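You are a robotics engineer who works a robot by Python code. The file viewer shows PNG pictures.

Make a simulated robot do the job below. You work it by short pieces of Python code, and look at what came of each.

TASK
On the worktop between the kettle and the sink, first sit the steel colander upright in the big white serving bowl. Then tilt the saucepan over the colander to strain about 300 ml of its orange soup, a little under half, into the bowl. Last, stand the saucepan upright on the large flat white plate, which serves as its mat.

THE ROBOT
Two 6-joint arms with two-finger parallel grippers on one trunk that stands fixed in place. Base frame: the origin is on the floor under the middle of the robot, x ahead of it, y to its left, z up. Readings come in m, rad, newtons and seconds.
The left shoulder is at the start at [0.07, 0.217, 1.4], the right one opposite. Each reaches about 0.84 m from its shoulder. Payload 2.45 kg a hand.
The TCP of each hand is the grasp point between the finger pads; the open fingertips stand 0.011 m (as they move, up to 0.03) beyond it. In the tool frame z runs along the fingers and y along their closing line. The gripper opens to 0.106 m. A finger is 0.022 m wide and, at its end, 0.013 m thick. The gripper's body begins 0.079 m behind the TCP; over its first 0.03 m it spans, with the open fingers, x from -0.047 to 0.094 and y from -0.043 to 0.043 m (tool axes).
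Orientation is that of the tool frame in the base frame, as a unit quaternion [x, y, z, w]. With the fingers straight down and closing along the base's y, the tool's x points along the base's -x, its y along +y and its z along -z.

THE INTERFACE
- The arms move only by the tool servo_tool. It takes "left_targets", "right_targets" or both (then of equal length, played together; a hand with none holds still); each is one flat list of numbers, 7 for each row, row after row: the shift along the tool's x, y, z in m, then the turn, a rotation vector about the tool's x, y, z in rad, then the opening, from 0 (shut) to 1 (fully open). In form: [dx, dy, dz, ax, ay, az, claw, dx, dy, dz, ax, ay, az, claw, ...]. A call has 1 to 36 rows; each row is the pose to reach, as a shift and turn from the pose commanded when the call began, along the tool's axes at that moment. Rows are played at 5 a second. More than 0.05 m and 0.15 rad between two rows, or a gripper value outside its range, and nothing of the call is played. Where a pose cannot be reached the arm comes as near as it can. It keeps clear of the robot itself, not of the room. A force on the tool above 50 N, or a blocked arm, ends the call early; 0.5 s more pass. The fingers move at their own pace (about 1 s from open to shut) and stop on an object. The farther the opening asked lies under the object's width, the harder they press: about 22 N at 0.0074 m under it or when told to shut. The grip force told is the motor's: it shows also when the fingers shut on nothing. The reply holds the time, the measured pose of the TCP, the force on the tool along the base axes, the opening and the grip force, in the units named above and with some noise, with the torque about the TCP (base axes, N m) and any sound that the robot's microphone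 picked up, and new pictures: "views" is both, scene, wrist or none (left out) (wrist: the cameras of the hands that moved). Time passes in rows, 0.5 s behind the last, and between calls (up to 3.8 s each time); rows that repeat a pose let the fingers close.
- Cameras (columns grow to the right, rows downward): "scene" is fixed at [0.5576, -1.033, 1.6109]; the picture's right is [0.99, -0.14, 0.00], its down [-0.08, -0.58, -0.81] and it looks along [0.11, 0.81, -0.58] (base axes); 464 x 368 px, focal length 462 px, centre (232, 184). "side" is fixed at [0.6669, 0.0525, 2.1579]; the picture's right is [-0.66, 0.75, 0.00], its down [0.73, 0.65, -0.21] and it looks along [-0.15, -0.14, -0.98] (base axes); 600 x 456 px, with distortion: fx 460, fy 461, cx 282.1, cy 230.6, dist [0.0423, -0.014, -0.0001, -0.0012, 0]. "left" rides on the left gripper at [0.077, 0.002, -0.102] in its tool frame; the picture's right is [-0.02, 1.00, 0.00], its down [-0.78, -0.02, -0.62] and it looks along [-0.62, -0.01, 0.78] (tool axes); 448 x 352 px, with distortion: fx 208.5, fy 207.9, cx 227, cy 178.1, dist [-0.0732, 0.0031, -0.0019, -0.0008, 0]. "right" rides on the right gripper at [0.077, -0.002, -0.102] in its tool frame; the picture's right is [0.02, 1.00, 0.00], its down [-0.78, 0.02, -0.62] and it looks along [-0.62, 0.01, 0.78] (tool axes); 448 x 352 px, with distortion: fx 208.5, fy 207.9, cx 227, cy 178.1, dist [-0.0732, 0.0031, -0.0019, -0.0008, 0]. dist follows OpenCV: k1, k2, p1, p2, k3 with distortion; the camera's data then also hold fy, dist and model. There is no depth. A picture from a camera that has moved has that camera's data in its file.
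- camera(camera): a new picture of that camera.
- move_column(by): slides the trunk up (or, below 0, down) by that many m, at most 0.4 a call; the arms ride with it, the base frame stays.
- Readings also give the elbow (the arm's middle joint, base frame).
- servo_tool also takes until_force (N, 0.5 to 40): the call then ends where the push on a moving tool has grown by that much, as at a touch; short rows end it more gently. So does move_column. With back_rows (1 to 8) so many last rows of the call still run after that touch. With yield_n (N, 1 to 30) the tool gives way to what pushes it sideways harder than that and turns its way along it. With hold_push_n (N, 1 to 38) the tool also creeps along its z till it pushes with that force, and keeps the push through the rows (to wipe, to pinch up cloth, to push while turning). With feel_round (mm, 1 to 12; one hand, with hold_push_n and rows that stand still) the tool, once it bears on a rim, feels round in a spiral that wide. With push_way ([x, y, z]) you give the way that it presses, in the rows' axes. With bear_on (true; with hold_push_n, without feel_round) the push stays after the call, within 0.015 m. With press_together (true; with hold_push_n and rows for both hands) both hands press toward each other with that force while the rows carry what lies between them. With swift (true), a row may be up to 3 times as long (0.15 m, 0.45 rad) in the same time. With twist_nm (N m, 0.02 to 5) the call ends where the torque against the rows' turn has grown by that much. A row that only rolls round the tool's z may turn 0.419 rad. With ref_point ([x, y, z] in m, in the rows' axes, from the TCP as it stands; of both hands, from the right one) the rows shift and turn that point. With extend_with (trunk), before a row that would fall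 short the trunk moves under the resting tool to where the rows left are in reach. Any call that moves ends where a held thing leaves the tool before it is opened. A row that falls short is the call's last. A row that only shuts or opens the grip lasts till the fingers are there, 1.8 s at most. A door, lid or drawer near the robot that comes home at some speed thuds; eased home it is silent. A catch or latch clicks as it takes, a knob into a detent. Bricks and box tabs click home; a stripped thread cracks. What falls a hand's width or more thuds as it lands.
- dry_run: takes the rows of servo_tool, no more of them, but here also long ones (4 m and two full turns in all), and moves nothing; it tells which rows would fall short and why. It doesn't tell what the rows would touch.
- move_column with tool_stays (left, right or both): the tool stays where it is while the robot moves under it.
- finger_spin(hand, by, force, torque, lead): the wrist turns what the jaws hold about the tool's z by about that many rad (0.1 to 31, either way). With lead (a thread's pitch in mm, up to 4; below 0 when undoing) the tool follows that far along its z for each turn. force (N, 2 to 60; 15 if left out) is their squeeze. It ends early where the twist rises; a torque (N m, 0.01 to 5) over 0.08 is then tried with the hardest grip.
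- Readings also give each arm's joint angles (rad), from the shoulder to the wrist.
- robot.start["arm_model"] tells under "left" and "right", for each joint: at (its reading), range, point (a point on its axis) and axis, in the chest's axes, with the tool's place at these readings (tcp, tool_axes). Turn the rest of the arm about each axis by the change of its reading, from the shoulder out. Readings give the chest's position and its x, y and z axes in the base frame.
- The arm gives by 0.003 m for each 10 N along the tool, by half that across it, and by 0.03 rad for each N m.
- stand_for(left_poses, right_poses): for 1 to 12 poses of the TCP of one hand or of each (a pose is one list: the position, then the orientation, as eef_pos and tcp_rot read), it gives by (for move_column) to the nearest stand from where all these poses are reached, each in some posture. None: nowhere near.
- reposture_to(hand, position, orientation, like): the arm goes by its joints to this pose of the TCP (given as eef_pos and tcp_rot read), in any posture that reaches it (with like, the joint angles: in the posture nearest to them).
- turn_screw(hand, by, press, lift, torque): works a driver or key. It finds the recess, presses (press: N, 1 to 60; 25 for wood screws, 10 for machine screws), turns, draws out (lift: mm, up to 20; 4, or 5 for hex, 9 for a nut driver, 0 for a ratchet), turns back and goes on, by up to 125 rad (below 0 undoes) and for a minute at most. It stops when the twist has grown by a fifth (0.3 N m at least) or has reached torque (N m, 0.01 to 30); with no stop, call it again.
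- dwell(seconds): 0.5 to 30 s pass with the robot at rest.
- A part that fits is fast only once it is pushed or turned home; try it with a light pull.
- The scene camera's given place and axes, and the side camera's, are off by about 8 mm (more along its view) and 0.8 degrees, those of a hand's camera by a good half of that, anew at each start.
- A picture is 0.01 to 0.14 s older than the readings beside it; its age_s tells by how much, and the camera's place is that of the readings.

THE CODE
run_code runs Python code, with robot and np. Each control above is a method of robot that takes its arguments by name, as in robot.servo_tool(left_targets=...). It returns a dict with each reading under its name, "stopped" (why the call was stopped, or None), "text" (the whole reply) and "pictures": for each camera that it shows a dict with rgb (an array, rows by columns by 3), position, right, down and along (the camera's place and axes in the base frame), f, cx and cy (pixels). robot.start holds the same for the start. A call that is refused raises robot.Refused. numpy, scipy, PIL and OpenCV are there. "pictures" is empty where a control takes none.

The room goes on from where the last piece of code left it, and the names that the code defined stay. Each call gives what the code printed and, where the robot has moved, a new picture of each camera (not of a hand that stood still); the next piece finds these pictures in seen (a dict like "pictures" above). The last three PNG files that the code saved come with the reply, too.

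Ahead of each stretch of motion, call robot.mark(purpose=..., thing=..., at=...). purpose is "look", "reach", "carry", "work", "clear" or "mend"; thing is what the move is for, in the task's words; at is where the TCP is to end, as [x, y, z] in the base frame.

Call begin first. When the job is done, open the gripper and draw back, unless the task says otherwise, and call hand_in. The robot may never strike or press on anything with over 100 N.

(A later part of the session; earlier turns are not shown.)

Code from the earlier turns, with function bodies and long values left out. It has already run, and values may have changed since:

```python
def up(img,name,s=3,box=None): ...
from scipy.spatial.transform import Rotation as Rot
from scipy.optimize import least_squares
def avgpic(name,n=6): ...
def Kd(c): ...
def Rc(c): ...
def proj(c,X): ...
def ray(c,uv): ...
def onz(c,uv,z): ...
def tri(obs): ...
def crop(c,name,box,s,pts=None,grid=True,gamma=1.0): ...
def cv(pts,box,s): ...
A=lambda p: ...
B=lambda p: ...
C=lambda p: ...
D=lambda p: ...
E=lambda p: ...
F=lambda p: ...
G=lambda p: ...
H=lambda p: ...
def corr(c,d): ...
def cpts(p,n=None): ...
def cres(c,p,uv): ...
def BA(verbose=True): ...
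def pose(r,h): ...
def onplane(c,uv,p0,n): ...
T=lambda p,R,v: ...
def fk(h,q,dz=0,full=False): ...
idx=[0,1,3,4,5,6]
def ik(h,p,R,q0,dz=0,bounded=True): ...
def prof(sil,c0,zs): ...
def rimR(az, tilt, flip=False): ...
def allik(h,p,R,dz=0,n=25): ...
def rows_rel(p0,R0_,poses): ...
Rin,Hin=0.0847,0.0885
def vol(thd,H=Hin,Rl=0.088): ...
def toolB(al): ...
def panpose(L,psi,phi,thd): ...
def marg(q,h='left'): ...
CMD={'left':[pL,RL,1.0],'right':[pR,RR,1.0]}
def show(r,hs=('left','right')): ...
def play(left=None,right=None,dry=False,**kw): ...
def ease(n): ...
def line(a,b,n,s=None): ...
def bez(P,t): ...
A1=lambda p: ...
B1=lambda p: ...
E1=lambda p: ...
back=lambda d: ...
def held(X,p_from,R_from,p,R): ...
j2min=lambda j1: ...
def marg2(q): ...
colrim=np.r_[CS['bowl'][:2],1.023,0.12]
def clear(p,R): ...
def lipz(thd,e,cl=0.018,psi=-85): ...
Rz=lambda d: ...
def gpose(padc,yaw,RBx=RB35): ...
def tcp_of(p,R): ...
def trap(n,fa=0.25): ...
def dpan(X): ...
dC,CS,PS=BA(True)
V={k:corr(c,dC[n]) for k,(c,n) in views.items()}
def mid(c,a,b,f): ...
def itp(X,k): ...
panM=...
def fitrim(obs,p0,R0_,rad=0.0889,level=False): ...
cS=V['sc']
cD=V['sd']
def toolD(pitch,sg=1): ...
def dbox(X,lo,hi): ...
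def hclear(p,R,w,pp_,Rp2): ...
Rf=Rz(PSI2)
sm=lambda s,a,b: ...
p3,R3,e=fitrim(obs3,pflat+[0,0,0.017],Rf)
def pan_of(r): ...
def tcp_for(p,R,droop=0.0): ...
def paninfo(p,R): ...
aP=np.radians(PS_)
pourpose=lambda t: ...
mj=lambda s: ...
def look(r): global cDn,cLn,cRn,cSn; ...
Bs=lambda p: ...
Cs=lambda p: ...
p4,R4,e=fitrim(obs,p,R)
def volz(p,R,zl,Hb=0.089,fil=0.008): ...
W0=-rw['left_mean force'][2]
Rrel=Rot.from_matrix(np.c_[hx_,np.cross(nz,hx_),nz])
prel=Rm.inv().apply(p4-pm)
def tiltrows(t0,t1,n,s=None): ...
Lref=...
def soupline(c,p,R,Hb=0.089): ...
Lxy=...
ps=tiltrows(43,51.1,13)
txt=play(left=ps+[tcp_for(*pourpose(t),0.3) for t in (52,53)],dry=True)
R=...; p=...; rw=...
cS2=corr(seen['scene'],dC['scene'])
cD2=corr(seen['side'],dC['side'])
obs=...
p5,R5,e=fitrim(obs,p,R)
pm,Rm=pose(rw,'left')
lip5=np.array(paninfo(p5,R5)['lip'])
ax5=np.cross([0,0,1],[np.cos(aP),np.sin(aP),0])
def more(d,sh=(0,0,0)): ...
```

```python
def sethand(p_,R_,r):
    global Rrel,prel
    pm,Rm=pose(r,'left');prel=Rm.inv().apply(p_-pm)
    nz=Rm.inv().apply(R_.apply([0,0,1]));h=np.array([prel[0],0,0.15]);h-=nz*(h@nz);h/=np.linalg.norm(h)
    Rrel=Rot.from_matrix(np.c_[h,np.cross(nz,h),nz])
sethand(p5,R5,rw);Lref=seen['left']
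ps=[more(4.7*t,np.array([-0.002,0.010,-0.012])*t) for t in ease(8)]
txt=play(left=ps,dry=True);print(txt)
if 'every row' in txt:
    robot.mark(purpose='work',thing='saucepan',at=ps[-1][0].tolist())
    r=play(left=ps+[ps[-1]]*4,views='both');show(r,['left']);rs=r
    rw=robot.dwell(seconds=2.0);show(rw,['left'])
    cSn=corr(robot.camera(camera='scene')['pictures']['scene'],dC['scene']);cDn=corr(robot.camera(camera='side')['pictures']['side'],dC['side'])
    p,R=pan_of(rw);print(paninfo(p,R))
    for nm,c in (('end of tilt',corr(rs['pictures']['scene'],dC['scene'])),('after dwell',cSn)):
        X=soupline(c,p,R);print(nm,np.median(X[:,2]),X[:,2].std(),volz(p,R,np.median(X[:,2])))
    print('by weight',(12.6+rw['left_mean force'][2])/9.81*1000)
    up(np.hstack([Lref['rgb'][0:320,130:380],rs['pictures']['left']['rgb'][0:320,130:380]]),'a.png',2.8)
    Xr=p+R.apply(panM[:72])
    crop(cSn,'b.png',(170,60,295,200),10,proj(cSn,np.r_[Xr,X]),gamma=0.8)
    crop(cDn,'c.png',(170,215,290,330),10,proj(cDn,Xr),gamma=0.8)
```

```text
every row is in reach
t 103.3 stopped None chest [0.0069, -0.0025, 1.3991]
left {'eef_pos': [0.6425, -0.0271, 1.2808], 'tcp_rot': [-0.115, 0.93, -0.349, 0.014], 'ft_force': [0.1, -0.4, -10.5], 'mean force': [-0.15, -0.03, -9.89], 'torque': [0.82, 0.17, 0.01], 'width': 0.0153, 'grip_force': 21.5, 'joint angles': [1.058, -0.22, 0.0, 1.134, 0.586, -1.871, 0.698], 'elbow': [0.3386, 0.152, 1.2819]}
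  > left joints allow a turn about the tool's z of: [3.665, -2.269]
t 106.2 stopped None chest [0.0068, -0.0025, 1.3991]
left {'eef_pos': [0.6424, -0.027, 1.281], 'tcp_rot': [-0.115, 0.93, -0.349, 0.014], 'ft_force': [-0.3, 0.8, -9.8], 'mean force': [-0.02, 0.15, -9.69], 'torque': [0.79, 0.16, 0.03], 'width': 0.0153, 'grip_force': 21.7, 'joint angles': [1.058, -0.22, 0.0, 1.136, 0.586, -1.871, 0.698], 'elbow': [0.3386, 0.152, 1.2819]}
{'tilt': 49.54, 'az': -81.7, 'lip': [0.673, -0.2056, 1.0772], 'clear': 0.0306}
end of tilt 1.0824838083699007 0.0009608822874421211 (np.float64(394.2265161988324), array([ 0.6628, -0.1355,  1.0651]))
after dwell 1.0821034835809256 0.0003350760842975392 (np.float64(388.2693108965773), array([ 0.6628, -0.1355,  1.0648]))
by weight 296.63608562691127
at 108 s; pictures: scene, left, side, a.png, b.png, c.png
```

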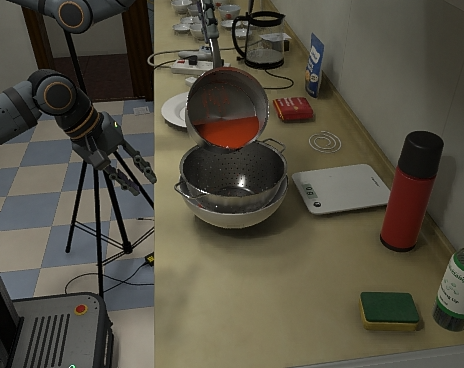

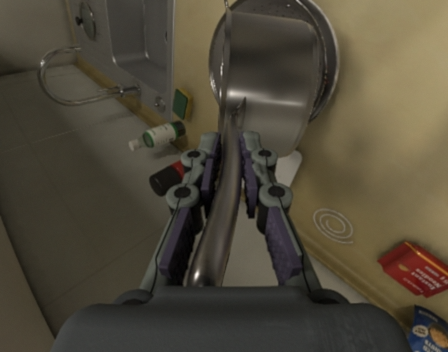

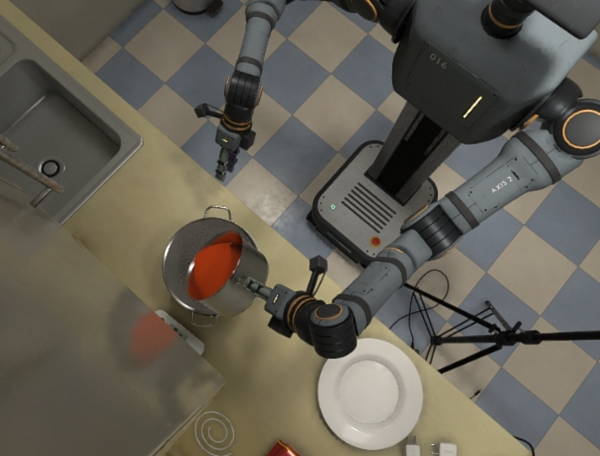

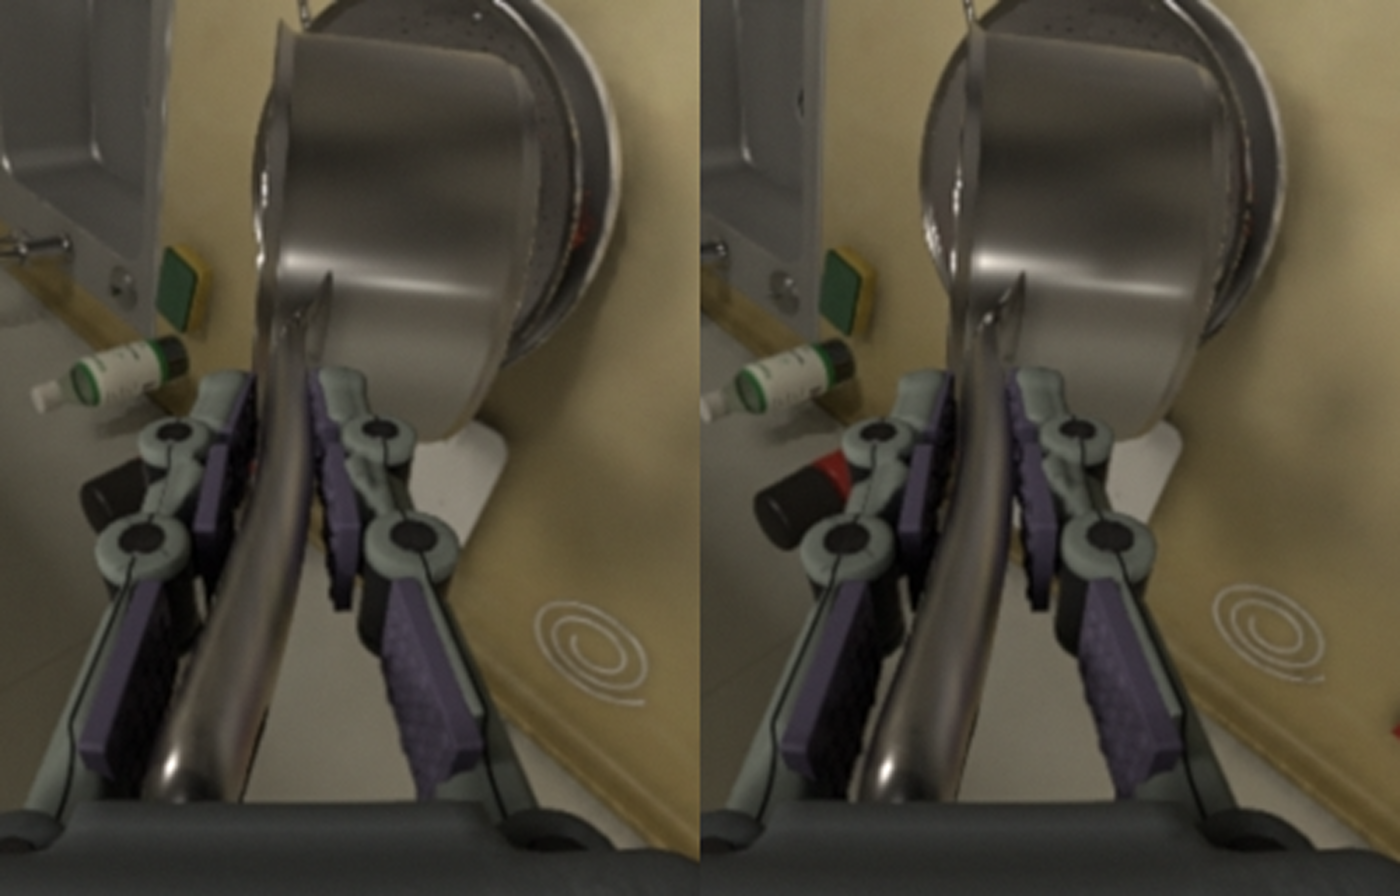

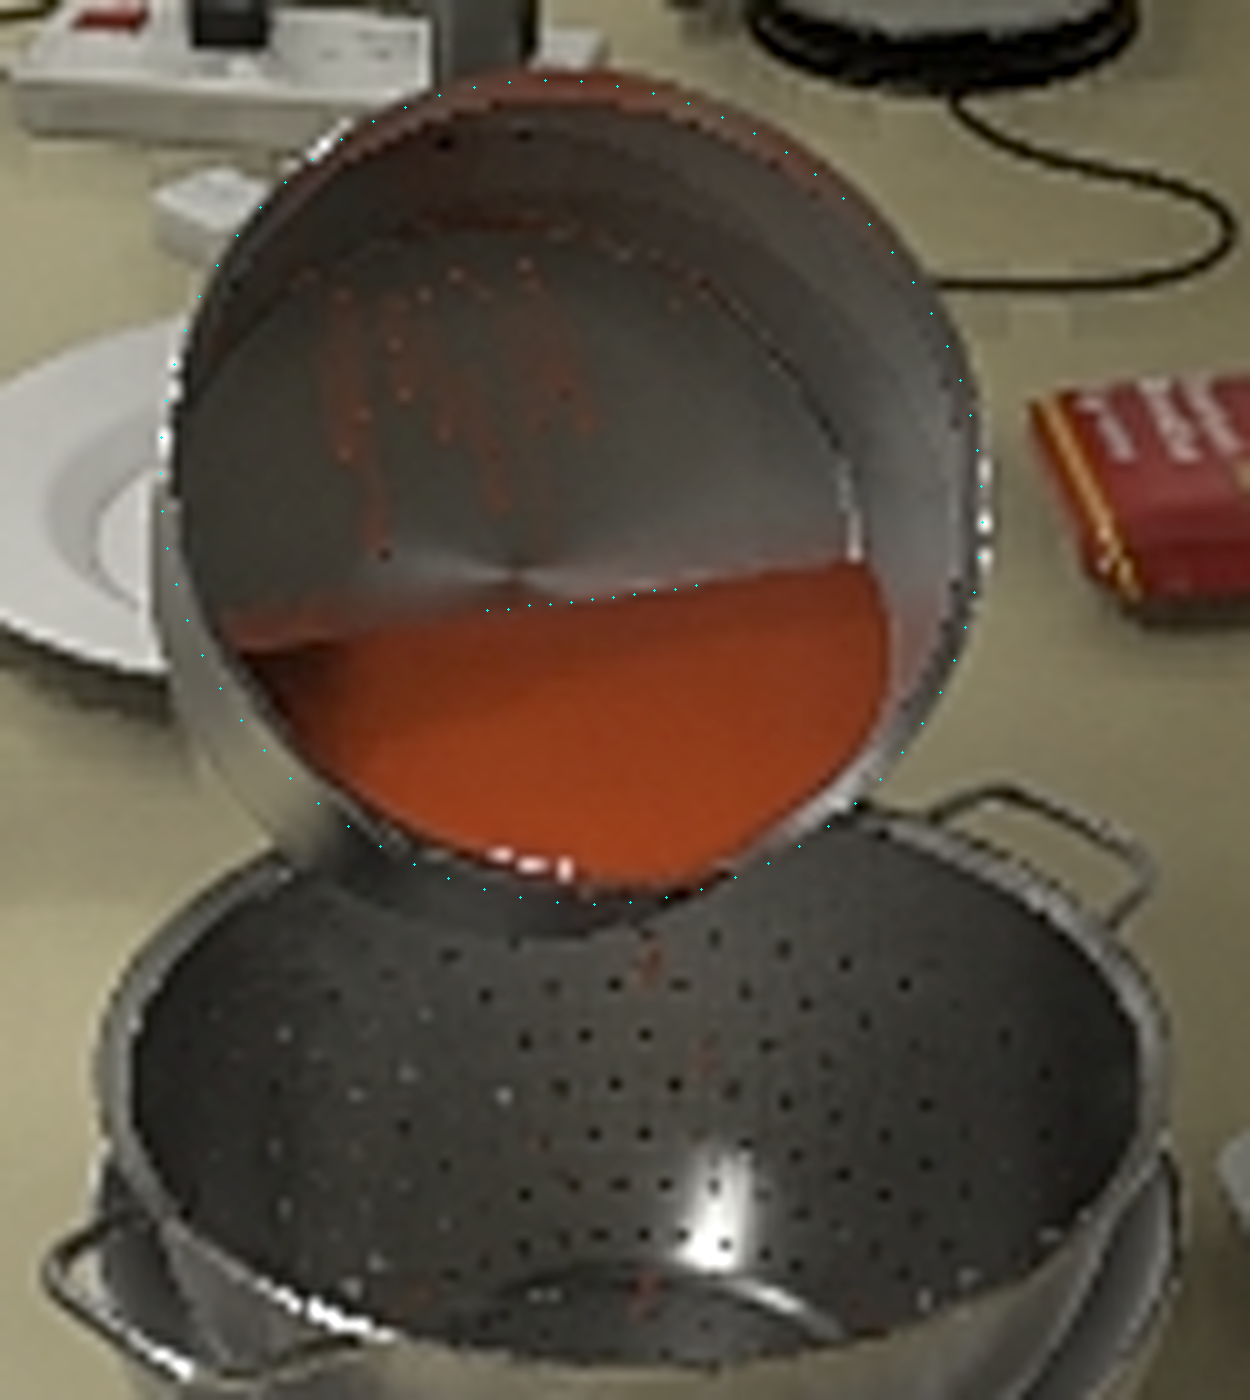

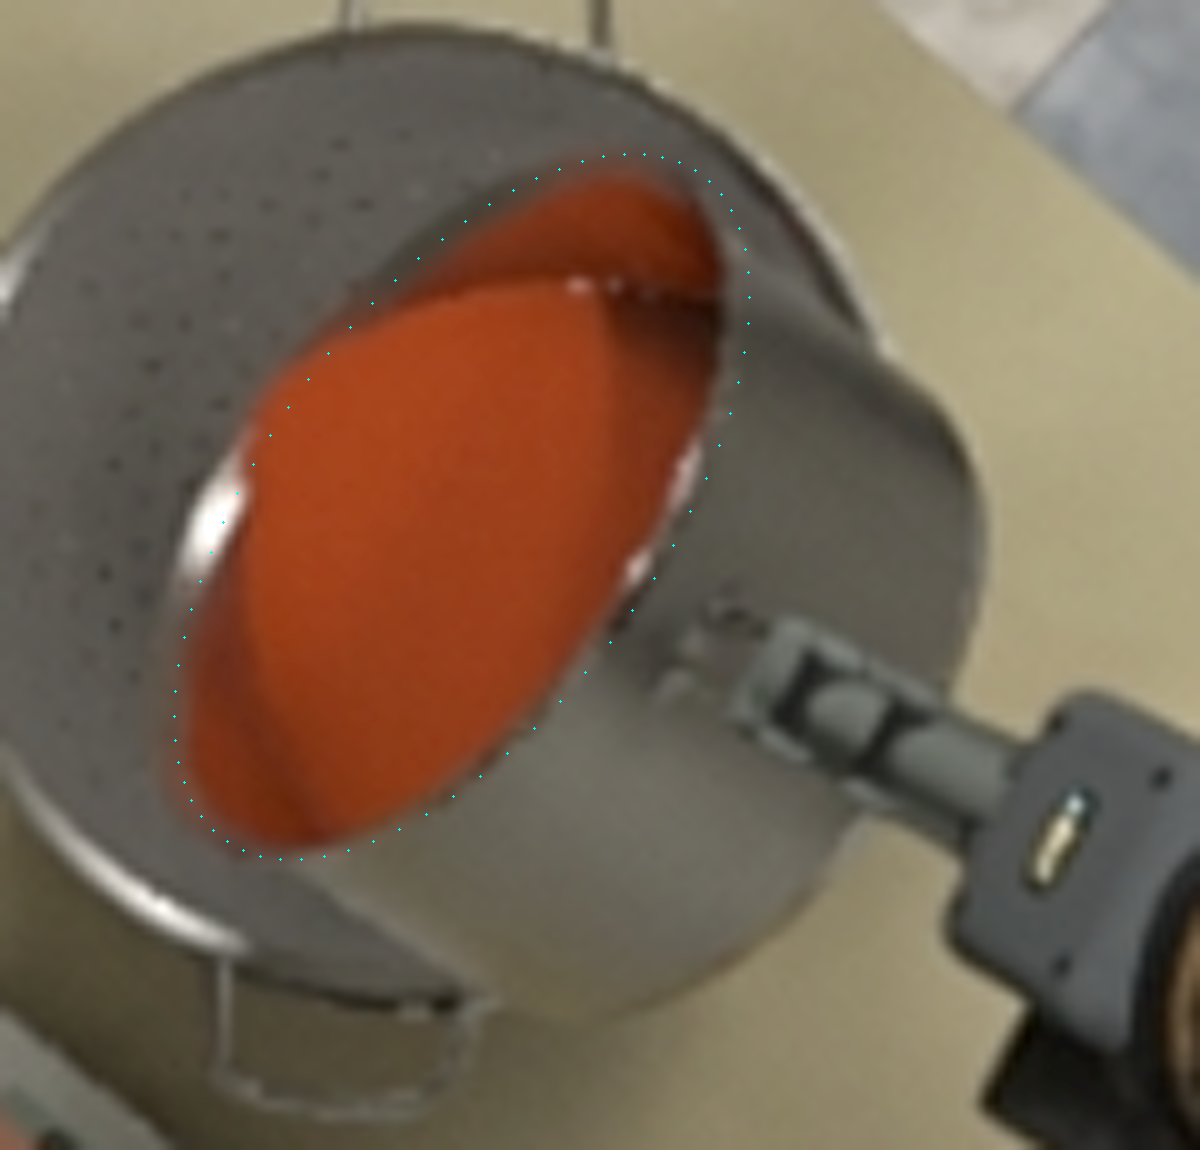

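```python
Bq=lambda p:cv(p,(170,60),10);Cq=lambda p:cv(p,(170,215),10)
obs=[(cS,Bq([(160,450),(195,300),(285,170),(420,88),(570,66),(720,103),(860,195),(955,330),(994,490),(965,650),(865,795),(740,875),(610,900),(460,868),(320,780),(205,620)])),
 (cD,Cq([(155,700),(178,560),(240,425),(335,305),(460,198),(600,152),(690,180),(732,290),(705,450),(635,600),(535,725),(410,820),(285,861),(190,830)]))]
p6,R6,e=fitrim(obs,p,R);print(p6-p,np.degrees((R.inv()*R6).as_rotvec()),e,paninfo(p6,R6))
cS3=corr(seen['scene'],dC['scene'])
for Hb in (0.086,0.089):
    X=soupline(cS3,p6,R6,Hb);print(Hb,volz(p6,R6,np.median(X[:,2]),Hb)[0],'line',R6.inv().apply(X-p6)[1],'centre',R6.inv().apply(onplane(cS,Bq((515,578)),p6+R6.apply([0,0,-Hb]),R6.apply([0,0,1]))-p6))
from scipy.optimize import brentq
def lcom(p,R,Vv):
    z=brentq(lambda z:volz(p,R,z)[0]-Vv,p[2]-0.085,p[2]-0.02);return volz(p,R,z)[1]
pm,Rm=pose(rw,'left')
data=[(p3,Rz(-21.5)*(Rf.inv()*R3),[0.5127,0.1562],2.113,0.02,12.24,0.25,640,0),(p4,R4,[0.624,0.0686],1.697,0.014,12.68,0.11,640,0),
 (p5,R5,[0.6424,-0.0215],0.98,0.016,10.27,0.12,428,1),(p6,R6,pm[:2],0.818,0.016,9.73,0.11,372,2)]
lv=[]
for d in data:
    c=lcom(d[0],d[1],d[7]);u=c[:2]-d[2];l=np.linalg.norm(u);lv.append((l,u/l))
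def f(x):
    Wp,cx_,cz_=x[:3];o=[(cz_+0.05)/0.008,(cx_+0.025)/0.02,(x[3]-6.4)/0.25]
    for d,(l,u) in zip(data,lv):
        Wl=x[3+d[8]];lp=((d[0]+d[1].apply([cx_,0,cz_]))[:2]-d[2])@u
        o+=[(Wp*lp+Wl*l-d[3])/np.hypot(d[4],0.012),(Wp+Wl-d[5])/d[6]]
    return o
o=least_squares(f,[6,-0.02,-0.05,6.4,4.2,3.6]);Cv=np.linalg.inv(o.jac.T@o.jac);print(o.x,o.fun.round(1),(o.x[3]-o.x[5])/9.81e-3,np.sqrt(Cv[3,3]+Cv[5,5]-2*Cv[3,5])/9.81e-3)
sethand(p6,R6,rw);print(prel,Rrel.apply([0,0,1]))
```

```text
[ 0.002  -0.0027  0.0042] [-0.5166 -1.6715 -0.5575] 0.3730902895191767 {'tilt': 47.86, 'az': -81.1, 'lip': [0.6759, -0.2101, 1.0831], 'clear': 0.036}
0.086 356.52839761239204 line [ 0.007 -0.    -0.086] centre [[-0.0005  0.0004 -0.086 ]]
0.089 362.8785971776132 line [ 0.006 -0.    -0.089] centre [[-0.0012  0.0011 -0.089 ]]
[ 6.2338 -0.0283 -0.0531  6.3785  4.056   3.4769] [-0.4 -0.2 -0.1 -0.2  1.5  0.2 -0.6 -0.2  0.2  0.3 -0.2] 295.78227267409426 12.99977272280417
[-0.003  -0.0095  0.1825] [ 0.088  -0.9959 -0.0219]
at 108 s; pictures: none, as the robot has not moved
```

```python
lip5=np.array(paninfo(p6,R6)['lip']);Lref=seen['left']
RrelD=None
nzD=np.array([0.0564,-0.9926,0.108]);h=np.array([-0.0024,0,0.15]);h-=nzD*(h@nzD);h/=np.linalg.norm(h);RrelD=Rot.from_matrix(np.c_[h,np.cross(nzD,h),nzD]);prelD=np.array([-0.0024,0.0123,0.1812])
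ps=[more(1.0*t) for t in ease(3)];ps+=[ps[-1]]*6
for t in trap(19,0.35):
    d=1.0-(48.9+3.0)*t
    ps.append(more(d,np.array([-0.004,0.03,0])*sm(t,0.4,1)+np.array([0,0,0.088])*t))
print([round(float(clear(w[0]+w[1].apply(prelD),w[1]*RrelD)),3) for w in ps[8:]])
print(paninfo(ps[-1][0]+ps[-1][1].apply(prel),ps[-1][1]*Rrel),paninfo(ps[-1][0]+ps[-1][1].apply(prelD),ps[-1][1]*RrelD),'tool x',ps[-1][1].apply([1,0,0]))
txt=play(left=ps,dry=True);print(txt)
if 'every row' in txt:
    robot.mark(purpose='work',thing='saucepan',at=ps[-1][0].tolist())
    r=play(left=ps+[ps[-1]]*7,views='both');show(r,['left']);rw=r
    cSn=corr(r['pictures']['scene'],dC['scene']);cDn=corr(robot.camera(camera='side')['pictures']['side'],dC['side'])
    p,R=pan_of(r);print(paninfo(p,R));Xr=p+R.apply(panM[:72])
    up(np.hstack([Lref['rgb'][0:320,130:380],r['pictures']['left']['rgb'][0:320,130:380]]),'a.png',2.8)
    crop(cSn,'b.png',(165,50,290,200),9,proj(cSn,Xr),gamma=0.8)
    crop(cDn,'c.png',(160,210,300,345),9,proj(cDn,Xr),gamma=0.8)
```

```text
[0.016, 0.016, 0.016, 0.016, 0.017, 0.017, 0.018, 0.019, 0.021, 0.022, 0.022, 0.022, 0.022, 0.023, 0.024, 0.026, 0.027, 0.027, 0.027, 0.028]
{'tilt': 3.33, 'az': 131.2, 'lip': [0.5985, -0.0247, 1.1602], 'clear': 0.0476} {'tilt': 4.6, 'az': -79.0, 'lip': [0.6721, -0.1782, 1.1364], 'clear': 0.0275} tool x [-0.9832 -0.1732  0.058 ]
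every row is in reach
t 120.6 stopped None chest [0.0055, -0.0012, 1.3993]
left {'eef_pos': [0.6234, 0.088, 1.1499], 'tcp_rot': [0.085, -0.699, 0.71, -0.038], 'ft_force': [0.2, 0.5, -9.2], 'mean force': [0.09, 0.29, -9.22], 'torque': [1.55, 0.31, 0.0], 'width': 0.022, 'grip_force': 20.8, 'joint angles': [0.6, 0.171, 0.0, 0.979, 1.723, -1.492, 0.079], 'elbow': [0.2597, 0.2649, 1.1712]}
  > left joints allow a turn about the tool's z of: [2.967, -2.793]
{'tilt': 2.16, 'az': 133.1, 'lip': [0.5979, -0.026, 1.1576], 'clear': 0.0441}
at 121 s; pictures: scene, left, side, a.png, b.png, c.png
```

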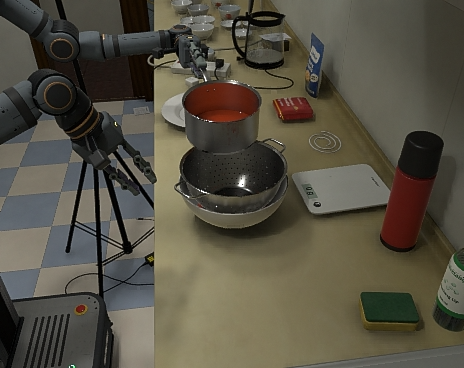

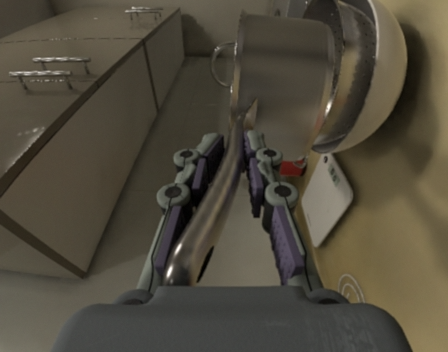

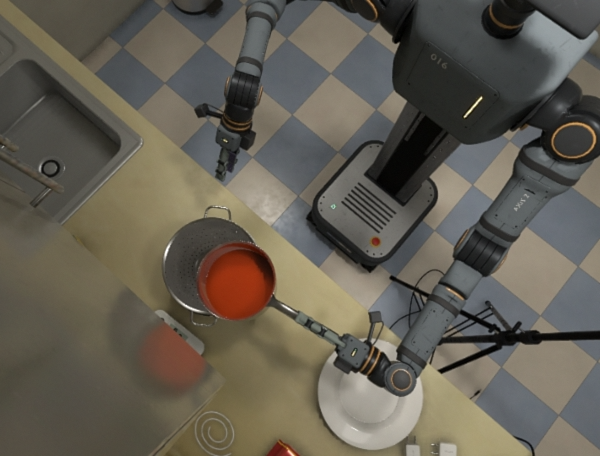

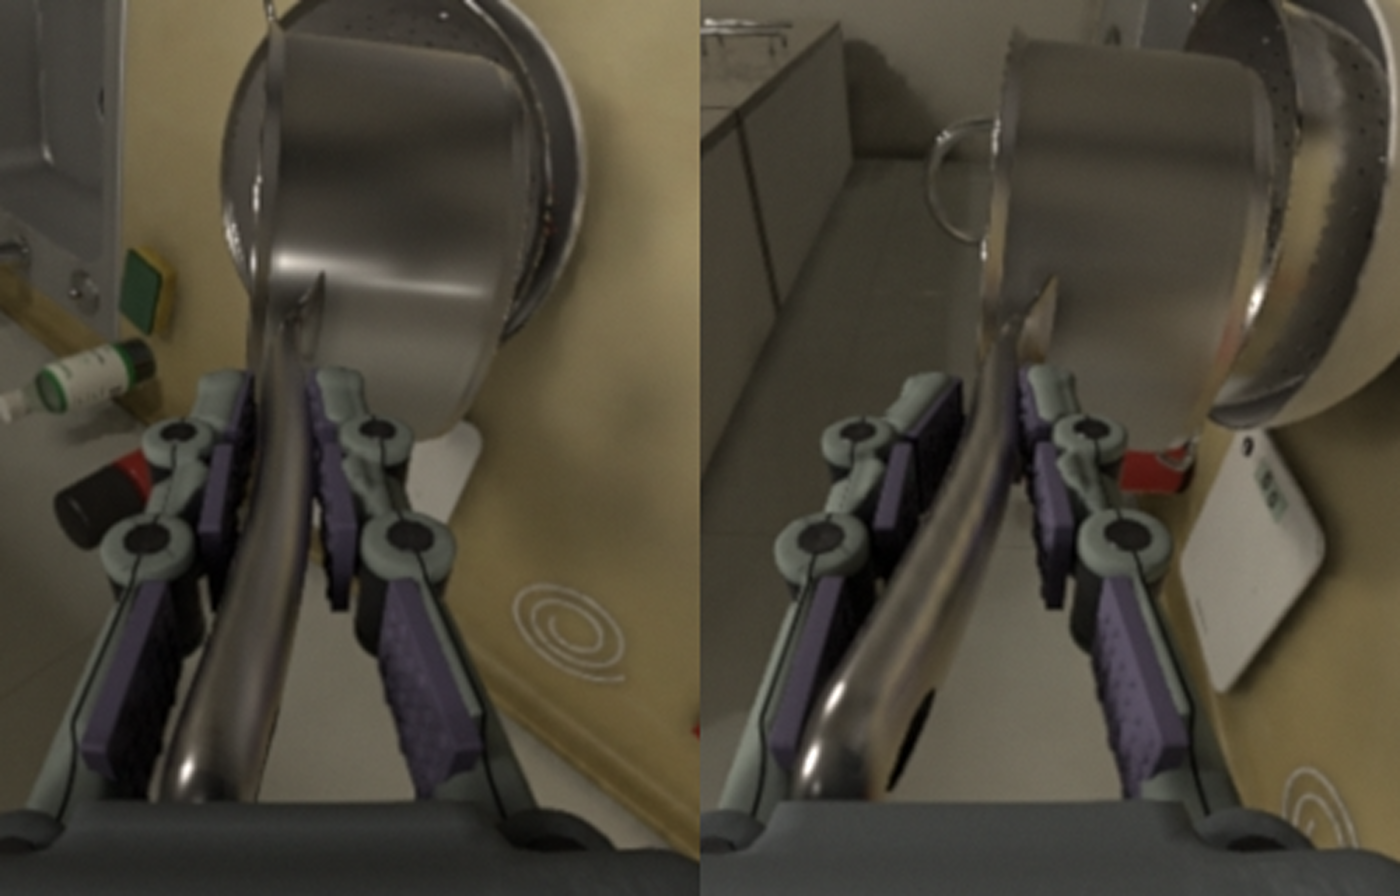

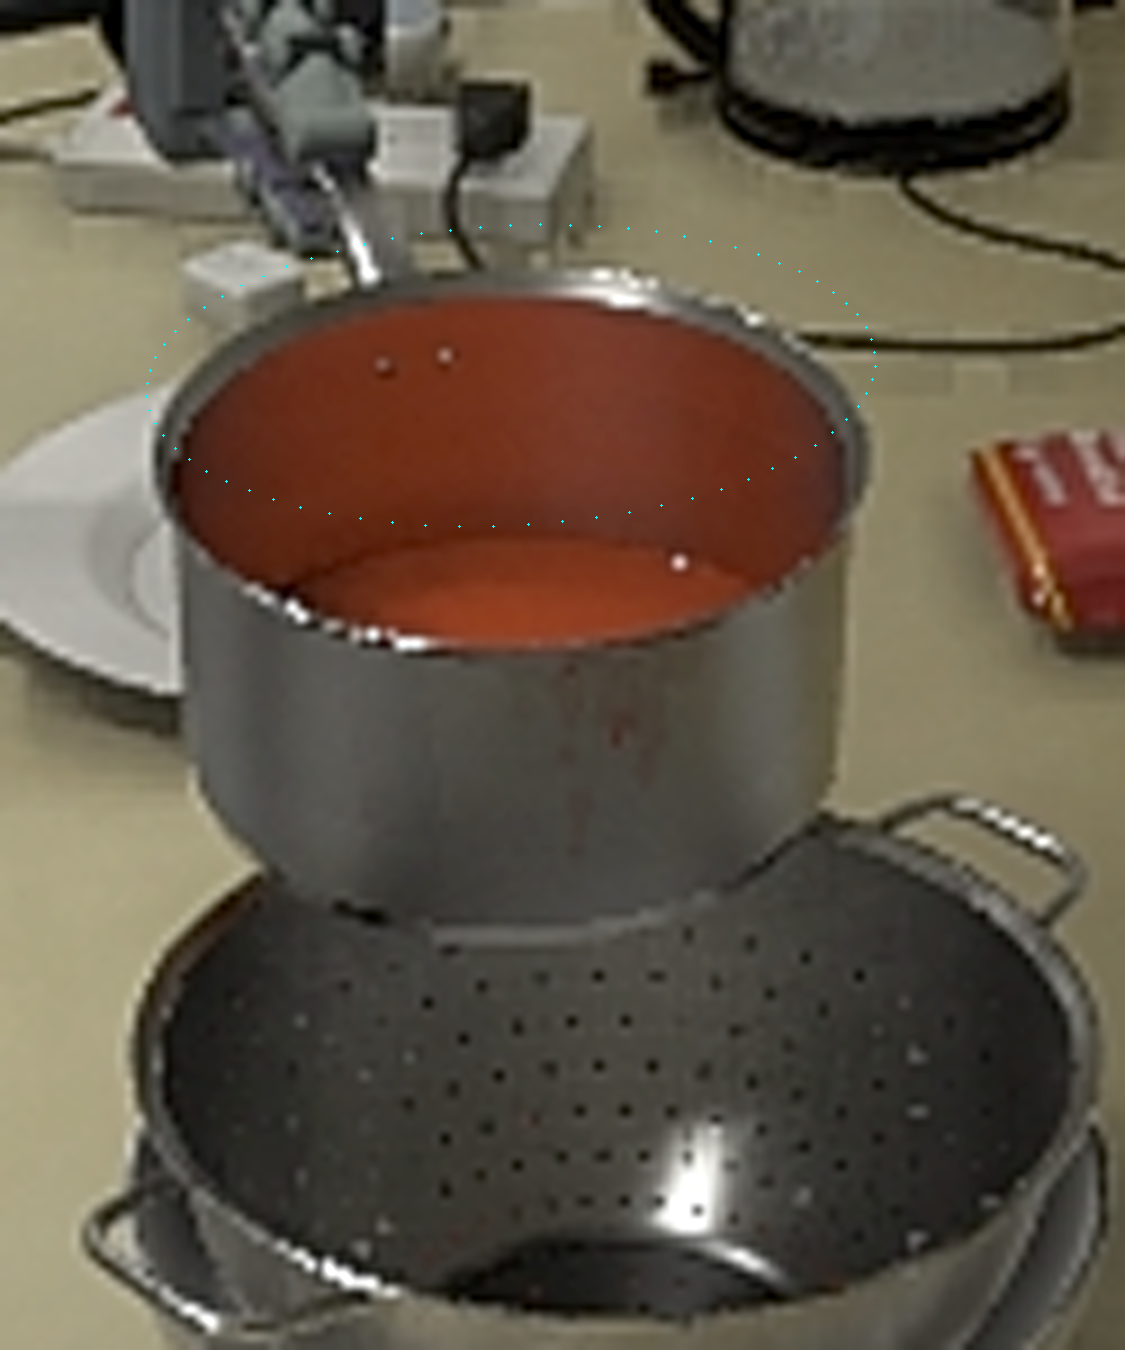

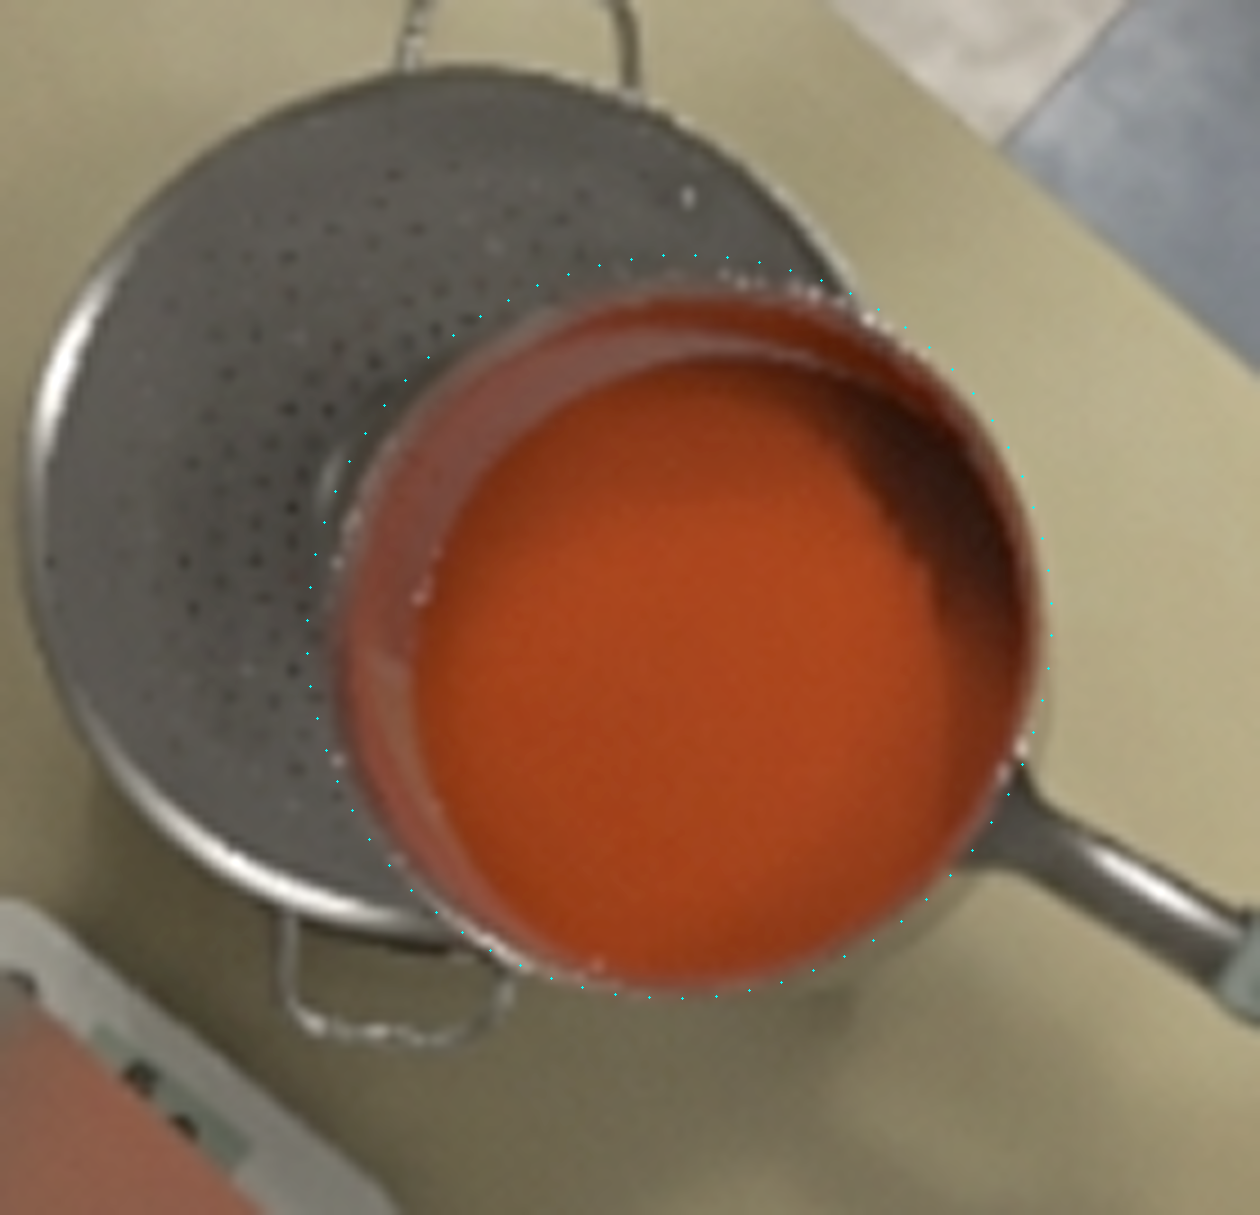

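```python
Bq=lambda p:cv(p,(165,50),9);Cq=lambda p:cv(p,(160,210),9)
obs=[(cS,Bq([(153,460),(185,385),(270,322),(400,278),(520,268),(650,283),(770,325),(848,390),(873,465),(840,550),(750,608),(620,647),(500,656),(370,641),(255,597),(178,530)])),
 (cD,Cq([(325,640),(355,495),(440,375),(560,302),(690,278),(830,303),(950,385),(1025,510),(1044,640),(1010,790),(925,900),(810,970),(680,992),(540,968),(420,890),(345,780)]))]
p7,R7,e=fitrim(obs,p,R);print(p7-p,np.degrees((R.inv()*R7).as_rotvec()),e,paninfo(p7,R7))
sethand(p7,R7,rw);print(prel,Rrel.apply([0,0,1]));Lref=seen['left']
# soup level on the rear wall
zs=[]
for uv in Bq([(330,565),(420,541),(520,533),(620,542),(710,565)]):
    v=R7.inv().apply(ray(cS,uv)[0]);o_=R7.inv().apply(cS['position']-p7);t=np.roots([v[:2]@v[:2],2*o_[:2]@v[:2],o_[:2]@o_[:2]-Rin**2]).max();zs.append((p7+R7.apply(o_+v*t))[2])
print(np.round(zs,4),[volz(p7,R7,np.mean(zs),Hb)[0]-volz(np.array([0,0,0.9742]),Rz(0),0.9162,Hb)[0] for Hb in (0.086,0.089)])
def pole(x):
    o=[]
    for c,uv in ((cS,G([(290,405),(258,305),(212,135)])),(cD,H([(1270,845),(1330,842),(1495,835)]))):
        for v in ray(c,uv): d=x-c['position'][:2];u=v[:2]/np.linalg.norm(v[:2]);o.append(d[0]*u[1]-d[1]*u[0])
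    return o
print('pole',least_squares(pole,[0.2,0.6]).x)
crop(cDn,'c.png',(290,300,470,456),7,proj(cDn,np.r_[cpts(CS['plate'],90),cpts(CS['plate_in'],60)]),gamma=0.8)
pPl=np.r_[CS['plate'][:2]-[0.0008,0],0.889+0.091]
q=np.array(rw['left_joint angles'])
for psi in (-60,-50,-40,-30,-20,-10,0):
    w=tcp_for(pPl,Rz(psi),0.7);q,e=ik('left',w[0],w[1],q,bounded=False);P=fk('left',q,full=True)[2];print(psi,q.round(2),round(e,4),P[3].round(2),P[5].round(2))
```

```text
[ 0.0008 -0.0015 -0.0223] [-0.1386  7.3274 -0.1418] 0.28750107509039513 {'tilt': 5.59, 'az': -89.3, 'lip': [0.6606, -0.1811, 1.13], 'clear': 0.0217}
[-0.005   0.0127  0.1839] [ 0.0827 -0.9909  0.1057]
[1.0684 1.0686 1.0683 1.0675 1.0671] [np.float64(-293.2209044100071), np.float64(-293.22230419997425)]
pole [0.2276 0.5865]
-60 [ 0.55  0.69  0.    0.19  2.15 -1.61 -0.49] 0.0877 [0.22 0.41 1.22] [0.38 0.61 1.03]
-50 [ 0.48  0.67  0.    0.19  2.29 -1.61 -0.55] 0.0518 [0.21 0.4  1.21] [0.35 0.6  1.  ]
-40 [ 0.41  0.63  0.    0.19  2.43 -1.6  -0.62] 0.0169 [0.2  0.39 1.19] [0.33 0.58 0.97]
-30 [ 0.01  0.62  0.    0.74  2.75 -1.29 -0.64] 0.0 [0.1  0.39 1.16] [0.3  0.54 0.95]
-20 [-0.26  0.59  0.    1.12  3.   -0.98 -0.82] 0.0 [0.04 0.38 1.15] [0.27 0.47 0.95]
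-10 [-0.39  0.5   0.    1.34  3.21 -0.78 -1.08] 0.0 [-0.    0.36  1.15] [0.25 0.41 0.95]
0 [-0.45  0.35  0.    1.48  3.39 -0.65 -1.39] 0.0 [-0.02  0.32  1.14] [0.24 0.34 0.95]
at 121 s; pictures: c.png
```

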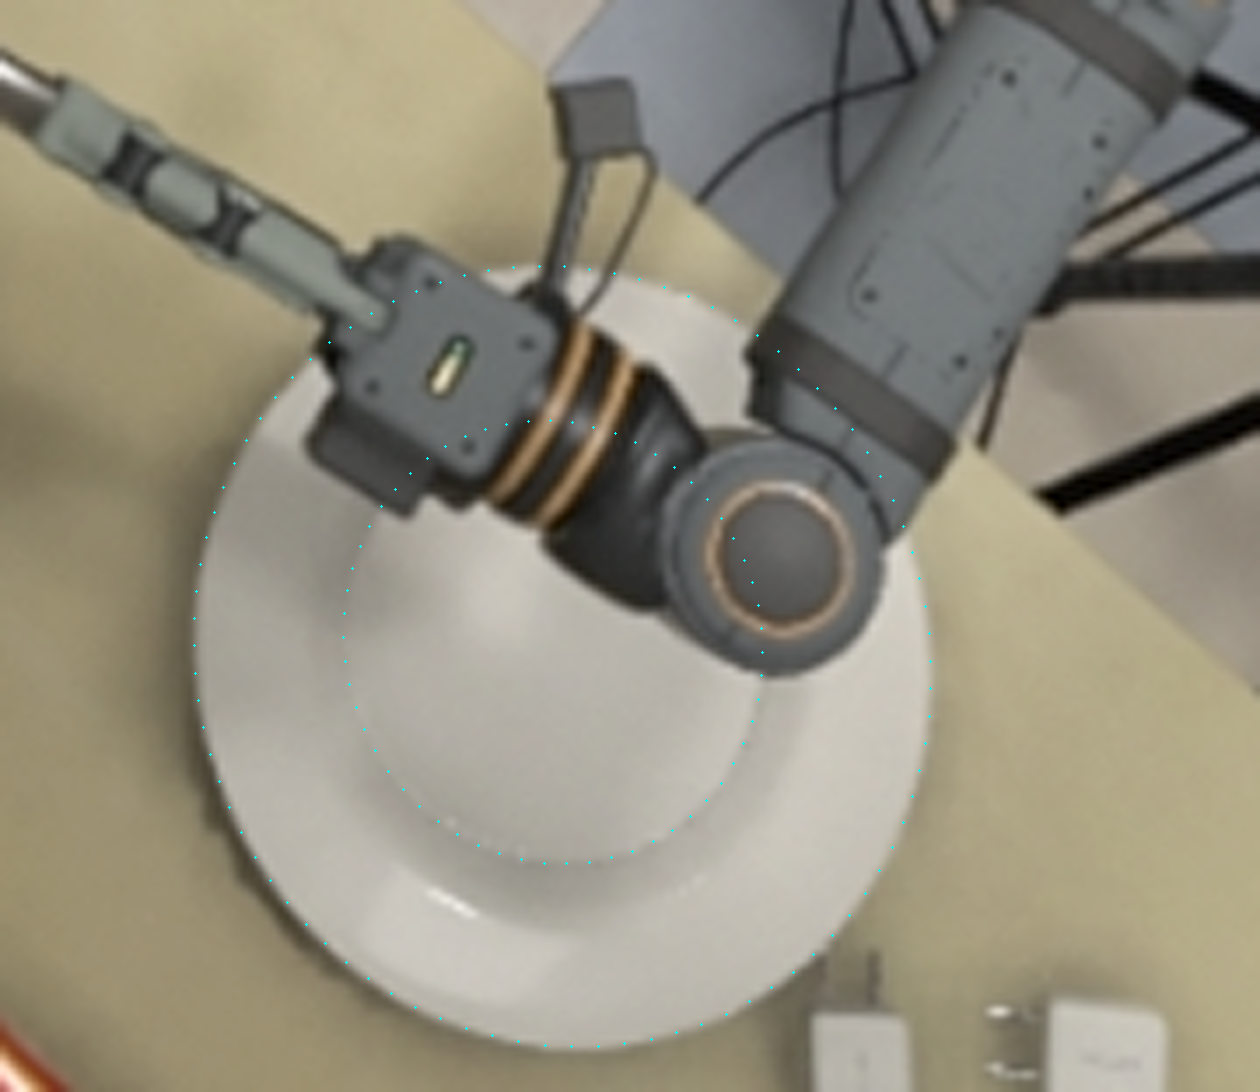

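```python
poleXY=np.array([0.2276,0.5865])
def dpole(q,dz):
    P=fk('left',q,dz,full=True)[2];Q=np.r_[np.linspace(P[3],P[4],5),np.linspace(P[4],P[5],10),np.linspace(P[5],P[6],4)];return np.linalg.norm(Q[:,:2]-poleXY,axis=1).min()
for dz in (0.06,0,-0.05,-0.1,-0.15,-0.2,-0.25,-0.3):
    q=np.array([0.0,0.6,0,0.9,2.6,-1.2,-0.6]);print('dz',dz)
    for psi in (-28,-24,-20,-15,-10,-5,0,8,15):
        w=tcp_for(pPl,Rz(psi),0.7);q,e=ik('left',w[0],w[1],q,dz,bounded=False);print('  ',psi,q[idx].round(2),round(e,3),round(dpole(q,dz),3))
```

```text
dz 0.06
   -28 [ 0.29  0.51  0.19  2.62 -1.49 -0.81] 0.01 0.091
   -24 [ 0.21  0.48  0.3   2.71 -1.44 -0.84] 0.0 0.101
   -20 [-0.01  0.47  0.64  2.85 -1.23 -0.86] 0.0 0.119
   -15 [-0.13  0.44  0.84  2.96 -1.09 -0.94] 0.0 0.148
   -10 [-0.21  0.39  0.98  3.06 -0.98 -1.05] 0.0 0.18
   -5 [-0.26  0.34  1.08  3.15 -0.89 -1.17] 0.0 0.214
   0 [-0.29  0.27  1.14  3.24 -0.84 -1.3 ] 0.0 0.249
   8 [-0.31  0.15  1.2   3.38 -0.79 -1.53] 0.0 0.304
   15 [-0.29  0.04  1.21  3.49 -0.8  -1.72] 0.0 0.348
dz 0
   -28 [-0.06  0.61  0.84  2.81 -1.22 -0.67] 0.0 0.086
   -24 [-0.18  0.61  0.99  2.91 -1.09 -0.73] 0.0 0.1
   -20 [-0.26  0.59  1.12  3.   -0.98 -0.82] 0.0 0.119
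   -15 [-0.34  0.55  1.24  3.11 -0.87 -0.94] 0.0 0.148
   -10 [-0.39  0.5   1.34  3.21 -0.78 -1.08] 0.0 0.18
   -5 [-0.43  0.43  1.42  3.31 -0.71 -1.23] 0.0 0.214
   0 [-0.45  0.35  1.48  3.39 -0.65 -1.39] 0.0 0.249
   8 [-0.45  0.2   1.53  3.51 -0.61 -1.64] 0.0 0.304
   15 [-0.42  0.06  1.54  3.59 -0.62 -1.84] 0.0 0.348
dz -0.05
   -28 [-0.24  0.74  1.14  2.97 -1.05 -0.65] 0.0 0.079
   -24 [-0.33  0.74  1.27  3.08 -0.94 -0.75] 0.0 0.097
   -20 [-0.41  0.72  1.37  3.19 -0.84 -0.86] 0.0 0.117
   -15 [-0.47  0.69  1.48  3.32 -0.74 -1.02] 0.0 0.147
   -10 [-0.51  0.63  1.57  3.43 -0.66 -1.19] 0.0 0.179
   -5 [-0.54  0.55  1.65  3.53 -0.59 -1.37] 0.0 0.212
   0 [-0.54  0.44  1.7   3.61 -0.54 -1.54] 0.0 0.247
   8 [-0.53  0.25  1.75  3.7  -0.5  -1.79] 0.0 0.303
   15 [-0.5   0.07  1.76  3.73 -0.49 -1.99] 0.0 0.348
dz -0.1
   -28 [-0.4   0.91  1.37  3.2  -0.93 -0.7 ] 0.0 0.073
   -24 [-0.48  0.92  1.48  3.35 -0.83 -0.85] 0.0 0.091
   -20 [-0.55  0.92  1.58  3.5  -0.76 -1.01] 0.0 0.112
   -15 [-0.61  0.89  1.68  3.66 -0.68 -1.22] 0.0 0.141
   -10 [-0.63  0.82  1.77  3.8  -0.61 -1.42] 0.0 0.173
   -5 [-0.64  0.72  1.84  3.9  -0.55 -1.62] 0.0 0.206
   0 [-0.63  0.58  1.9   3.97 -0.49 -1.8 ] 0.0 0.241
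   8 [-0.6   0.33  1.95  4.01 -0.42 -2.06] 0.0 0.3
   15 [-0.56  0.09  1.95  3.96 -0.39 -2.22] 0.0 0.348
dz -0.15
   -28 [-0.59  1.17  1.55  3.59 -0.88 -0.89] 0.0 0.063
   -24 [-0.69  1.23  1.65  3.84 -0.85 -1.11] 0.0 0.081
   -20 [-0.77  1.27  1.75  4.05 -0.84 -1.32] 0.0 0.101
   -15 [-0.82  1.26  1.85  4.24 -0.82 -1.55] 0.0 0.126
   -10 [-0.8   1.17  1.94  4.34 -0.76 -1.74] 0.0 0.155
   -5 [-0.77  1.01  2.01  4.4  -0.66 -1.93] 0.0 0.188
   0 [-0.72  0.81  2.07  4.43 -0.57 -2.12] 0.0 0.226
   8 [-0.65  0.45  2.12  4.44 -0.42 -2.42] 0.0 0.292
   15 [-0.59  0.12  2.13  4.33 -0.33 -2.59] 0.0 0.348
dz -0.2
   -28 [-0.86  1.57  1.62  4.13 -1.1  -1.15] 0.013 0.053
   -24 [-0.9   1.57  1.7   4.26 -1.1  -1.3 ] 0.019 0.07
   -20 [-0.93  1.57  1.79  4.39 -1.1  -1.46] 0.022 0.088
   -15 [-0.96  1.57  1.91  4.56 -1.11 -1.67] 0.022 0.108
   -10 [-0.98  1.57  2.02  4.72 -1.12 -1.87] 0.018 0.122
   -5 [-0.98  1.57  2.13  4.86 -1.15 -2.04] 0.01 0.132
   0 [-0.9   1.39  2.23  4.91 -1.01 -2.24] 0.0 0.162
   8 [-0.69  0.66  2.28  4.85 -0.55 -2.71] 0.0 0.272
   15 [-0.6   0.18  2.29  4.81 -0.34 -3.05] 0.0 0.347
dz -0.25
   -28 [-0.78  1.57  1.59  4.09 -1.14 -1.07] 0.039 0.048
   -24 [-0.82  1.57  1.68  4.22 -1.13 -1.24] 0.046 0.065
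   -20 [-0.86  1.57  1.79  4.38 -1.13 -1.43] 0.05 0.085
   -15 [-0.9   1.57  1.94  4.58 -1.14 -1.69] 0.05 0.107
   -10 [-0.91  1.57  2.08  4.77 -1.16 -1.93] 0.045 0.122
   -5 [-0.91  1.57  2.21  4.94 -1.19 -2.13] 0.035 0.134
   0 [-0.9   1.57  2.31  5.08 -1.23 -2.29] 0.022 0.143
   8 [-0.99  2.02  2.42  5.42 -1.64 -2.24] 0.0 0.107
   15 [-1.1   2.88  2.43  6.26 -2.09 -1.61] 0.0 0.315
dz -0.3
   -28 [-0.66  1.57  1.55  4.01 -1.15 -0.95] 0.062 0.041
   -24 [-0.72  1.57  1.66  4.17 -1.14 -1.15] 0.07 0.059
   -20 [-0.77  1.57  1.79  4.37 -1.13 -1.39] 0.075 0.081
   -15 [-0.81  1.57  1.98  4.63 -1.15 -1.72] 0.076 0.107
   -10 [-0.82  1.57  2.16  4.87 -1.18 -2.03] 0.069 0.124
   -5 [-0.81  1.57  2.3   5.06 -1.23 -2.26] 0.058 0.138
   0 [-0.79  1.57  2.41  5.21 -1.27 -2.43] 0.042 0.144
   8 [-0.74  1.57  2.52  5.38 -1.32 -2.6 ] 0.013 0.148
   15 [-0.88  2.72  2.55  6.14 -1.99 -1.8 ] 0.0 0.258
at 121 s; pictures: none, as the robot has not moved
```

```python
for c,uv in ((cS,G([(290,405),(258,305),(212,135)])),(cD,H([(1270,845),(1330,842),(1495,835)]))):
    for v in ray(c,uv): t=((poleXY-c['position'][:2])@v[:2])/(v[:2]@v[:2]);print(c['position']+v*t)
Z=np.c_[np.tile(poleXY,(30,1)),np.linspace(0.1,1.55,30)]
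c=corr(avgpic('scene',4),dC['scene']);crop(c,'a.png',(20,0,200,260),5,proj(c,Z),gamma=0.55)
crop(V['sc'],'c.png',(20,0,200,260),5,proj(c,Z),gamma=0.5)
c=corr(avgpic('side',4),dC['side']);crop(c,'b.png',(400,270,600,410),7,proj(c,Z),gamma=0.6)
```

```text
[0.2389 0.5887 0.6882]
[0.2264 0.5863 0.8328]
[0.2166 0.5842 1.0472]
[0.2346 0.5921 0.6927]
[0.2293 0.5878 0.8318]
[0.2198 0.5799 1.1053]
at 121 s; pictures: a.png, c.png, b.png
```

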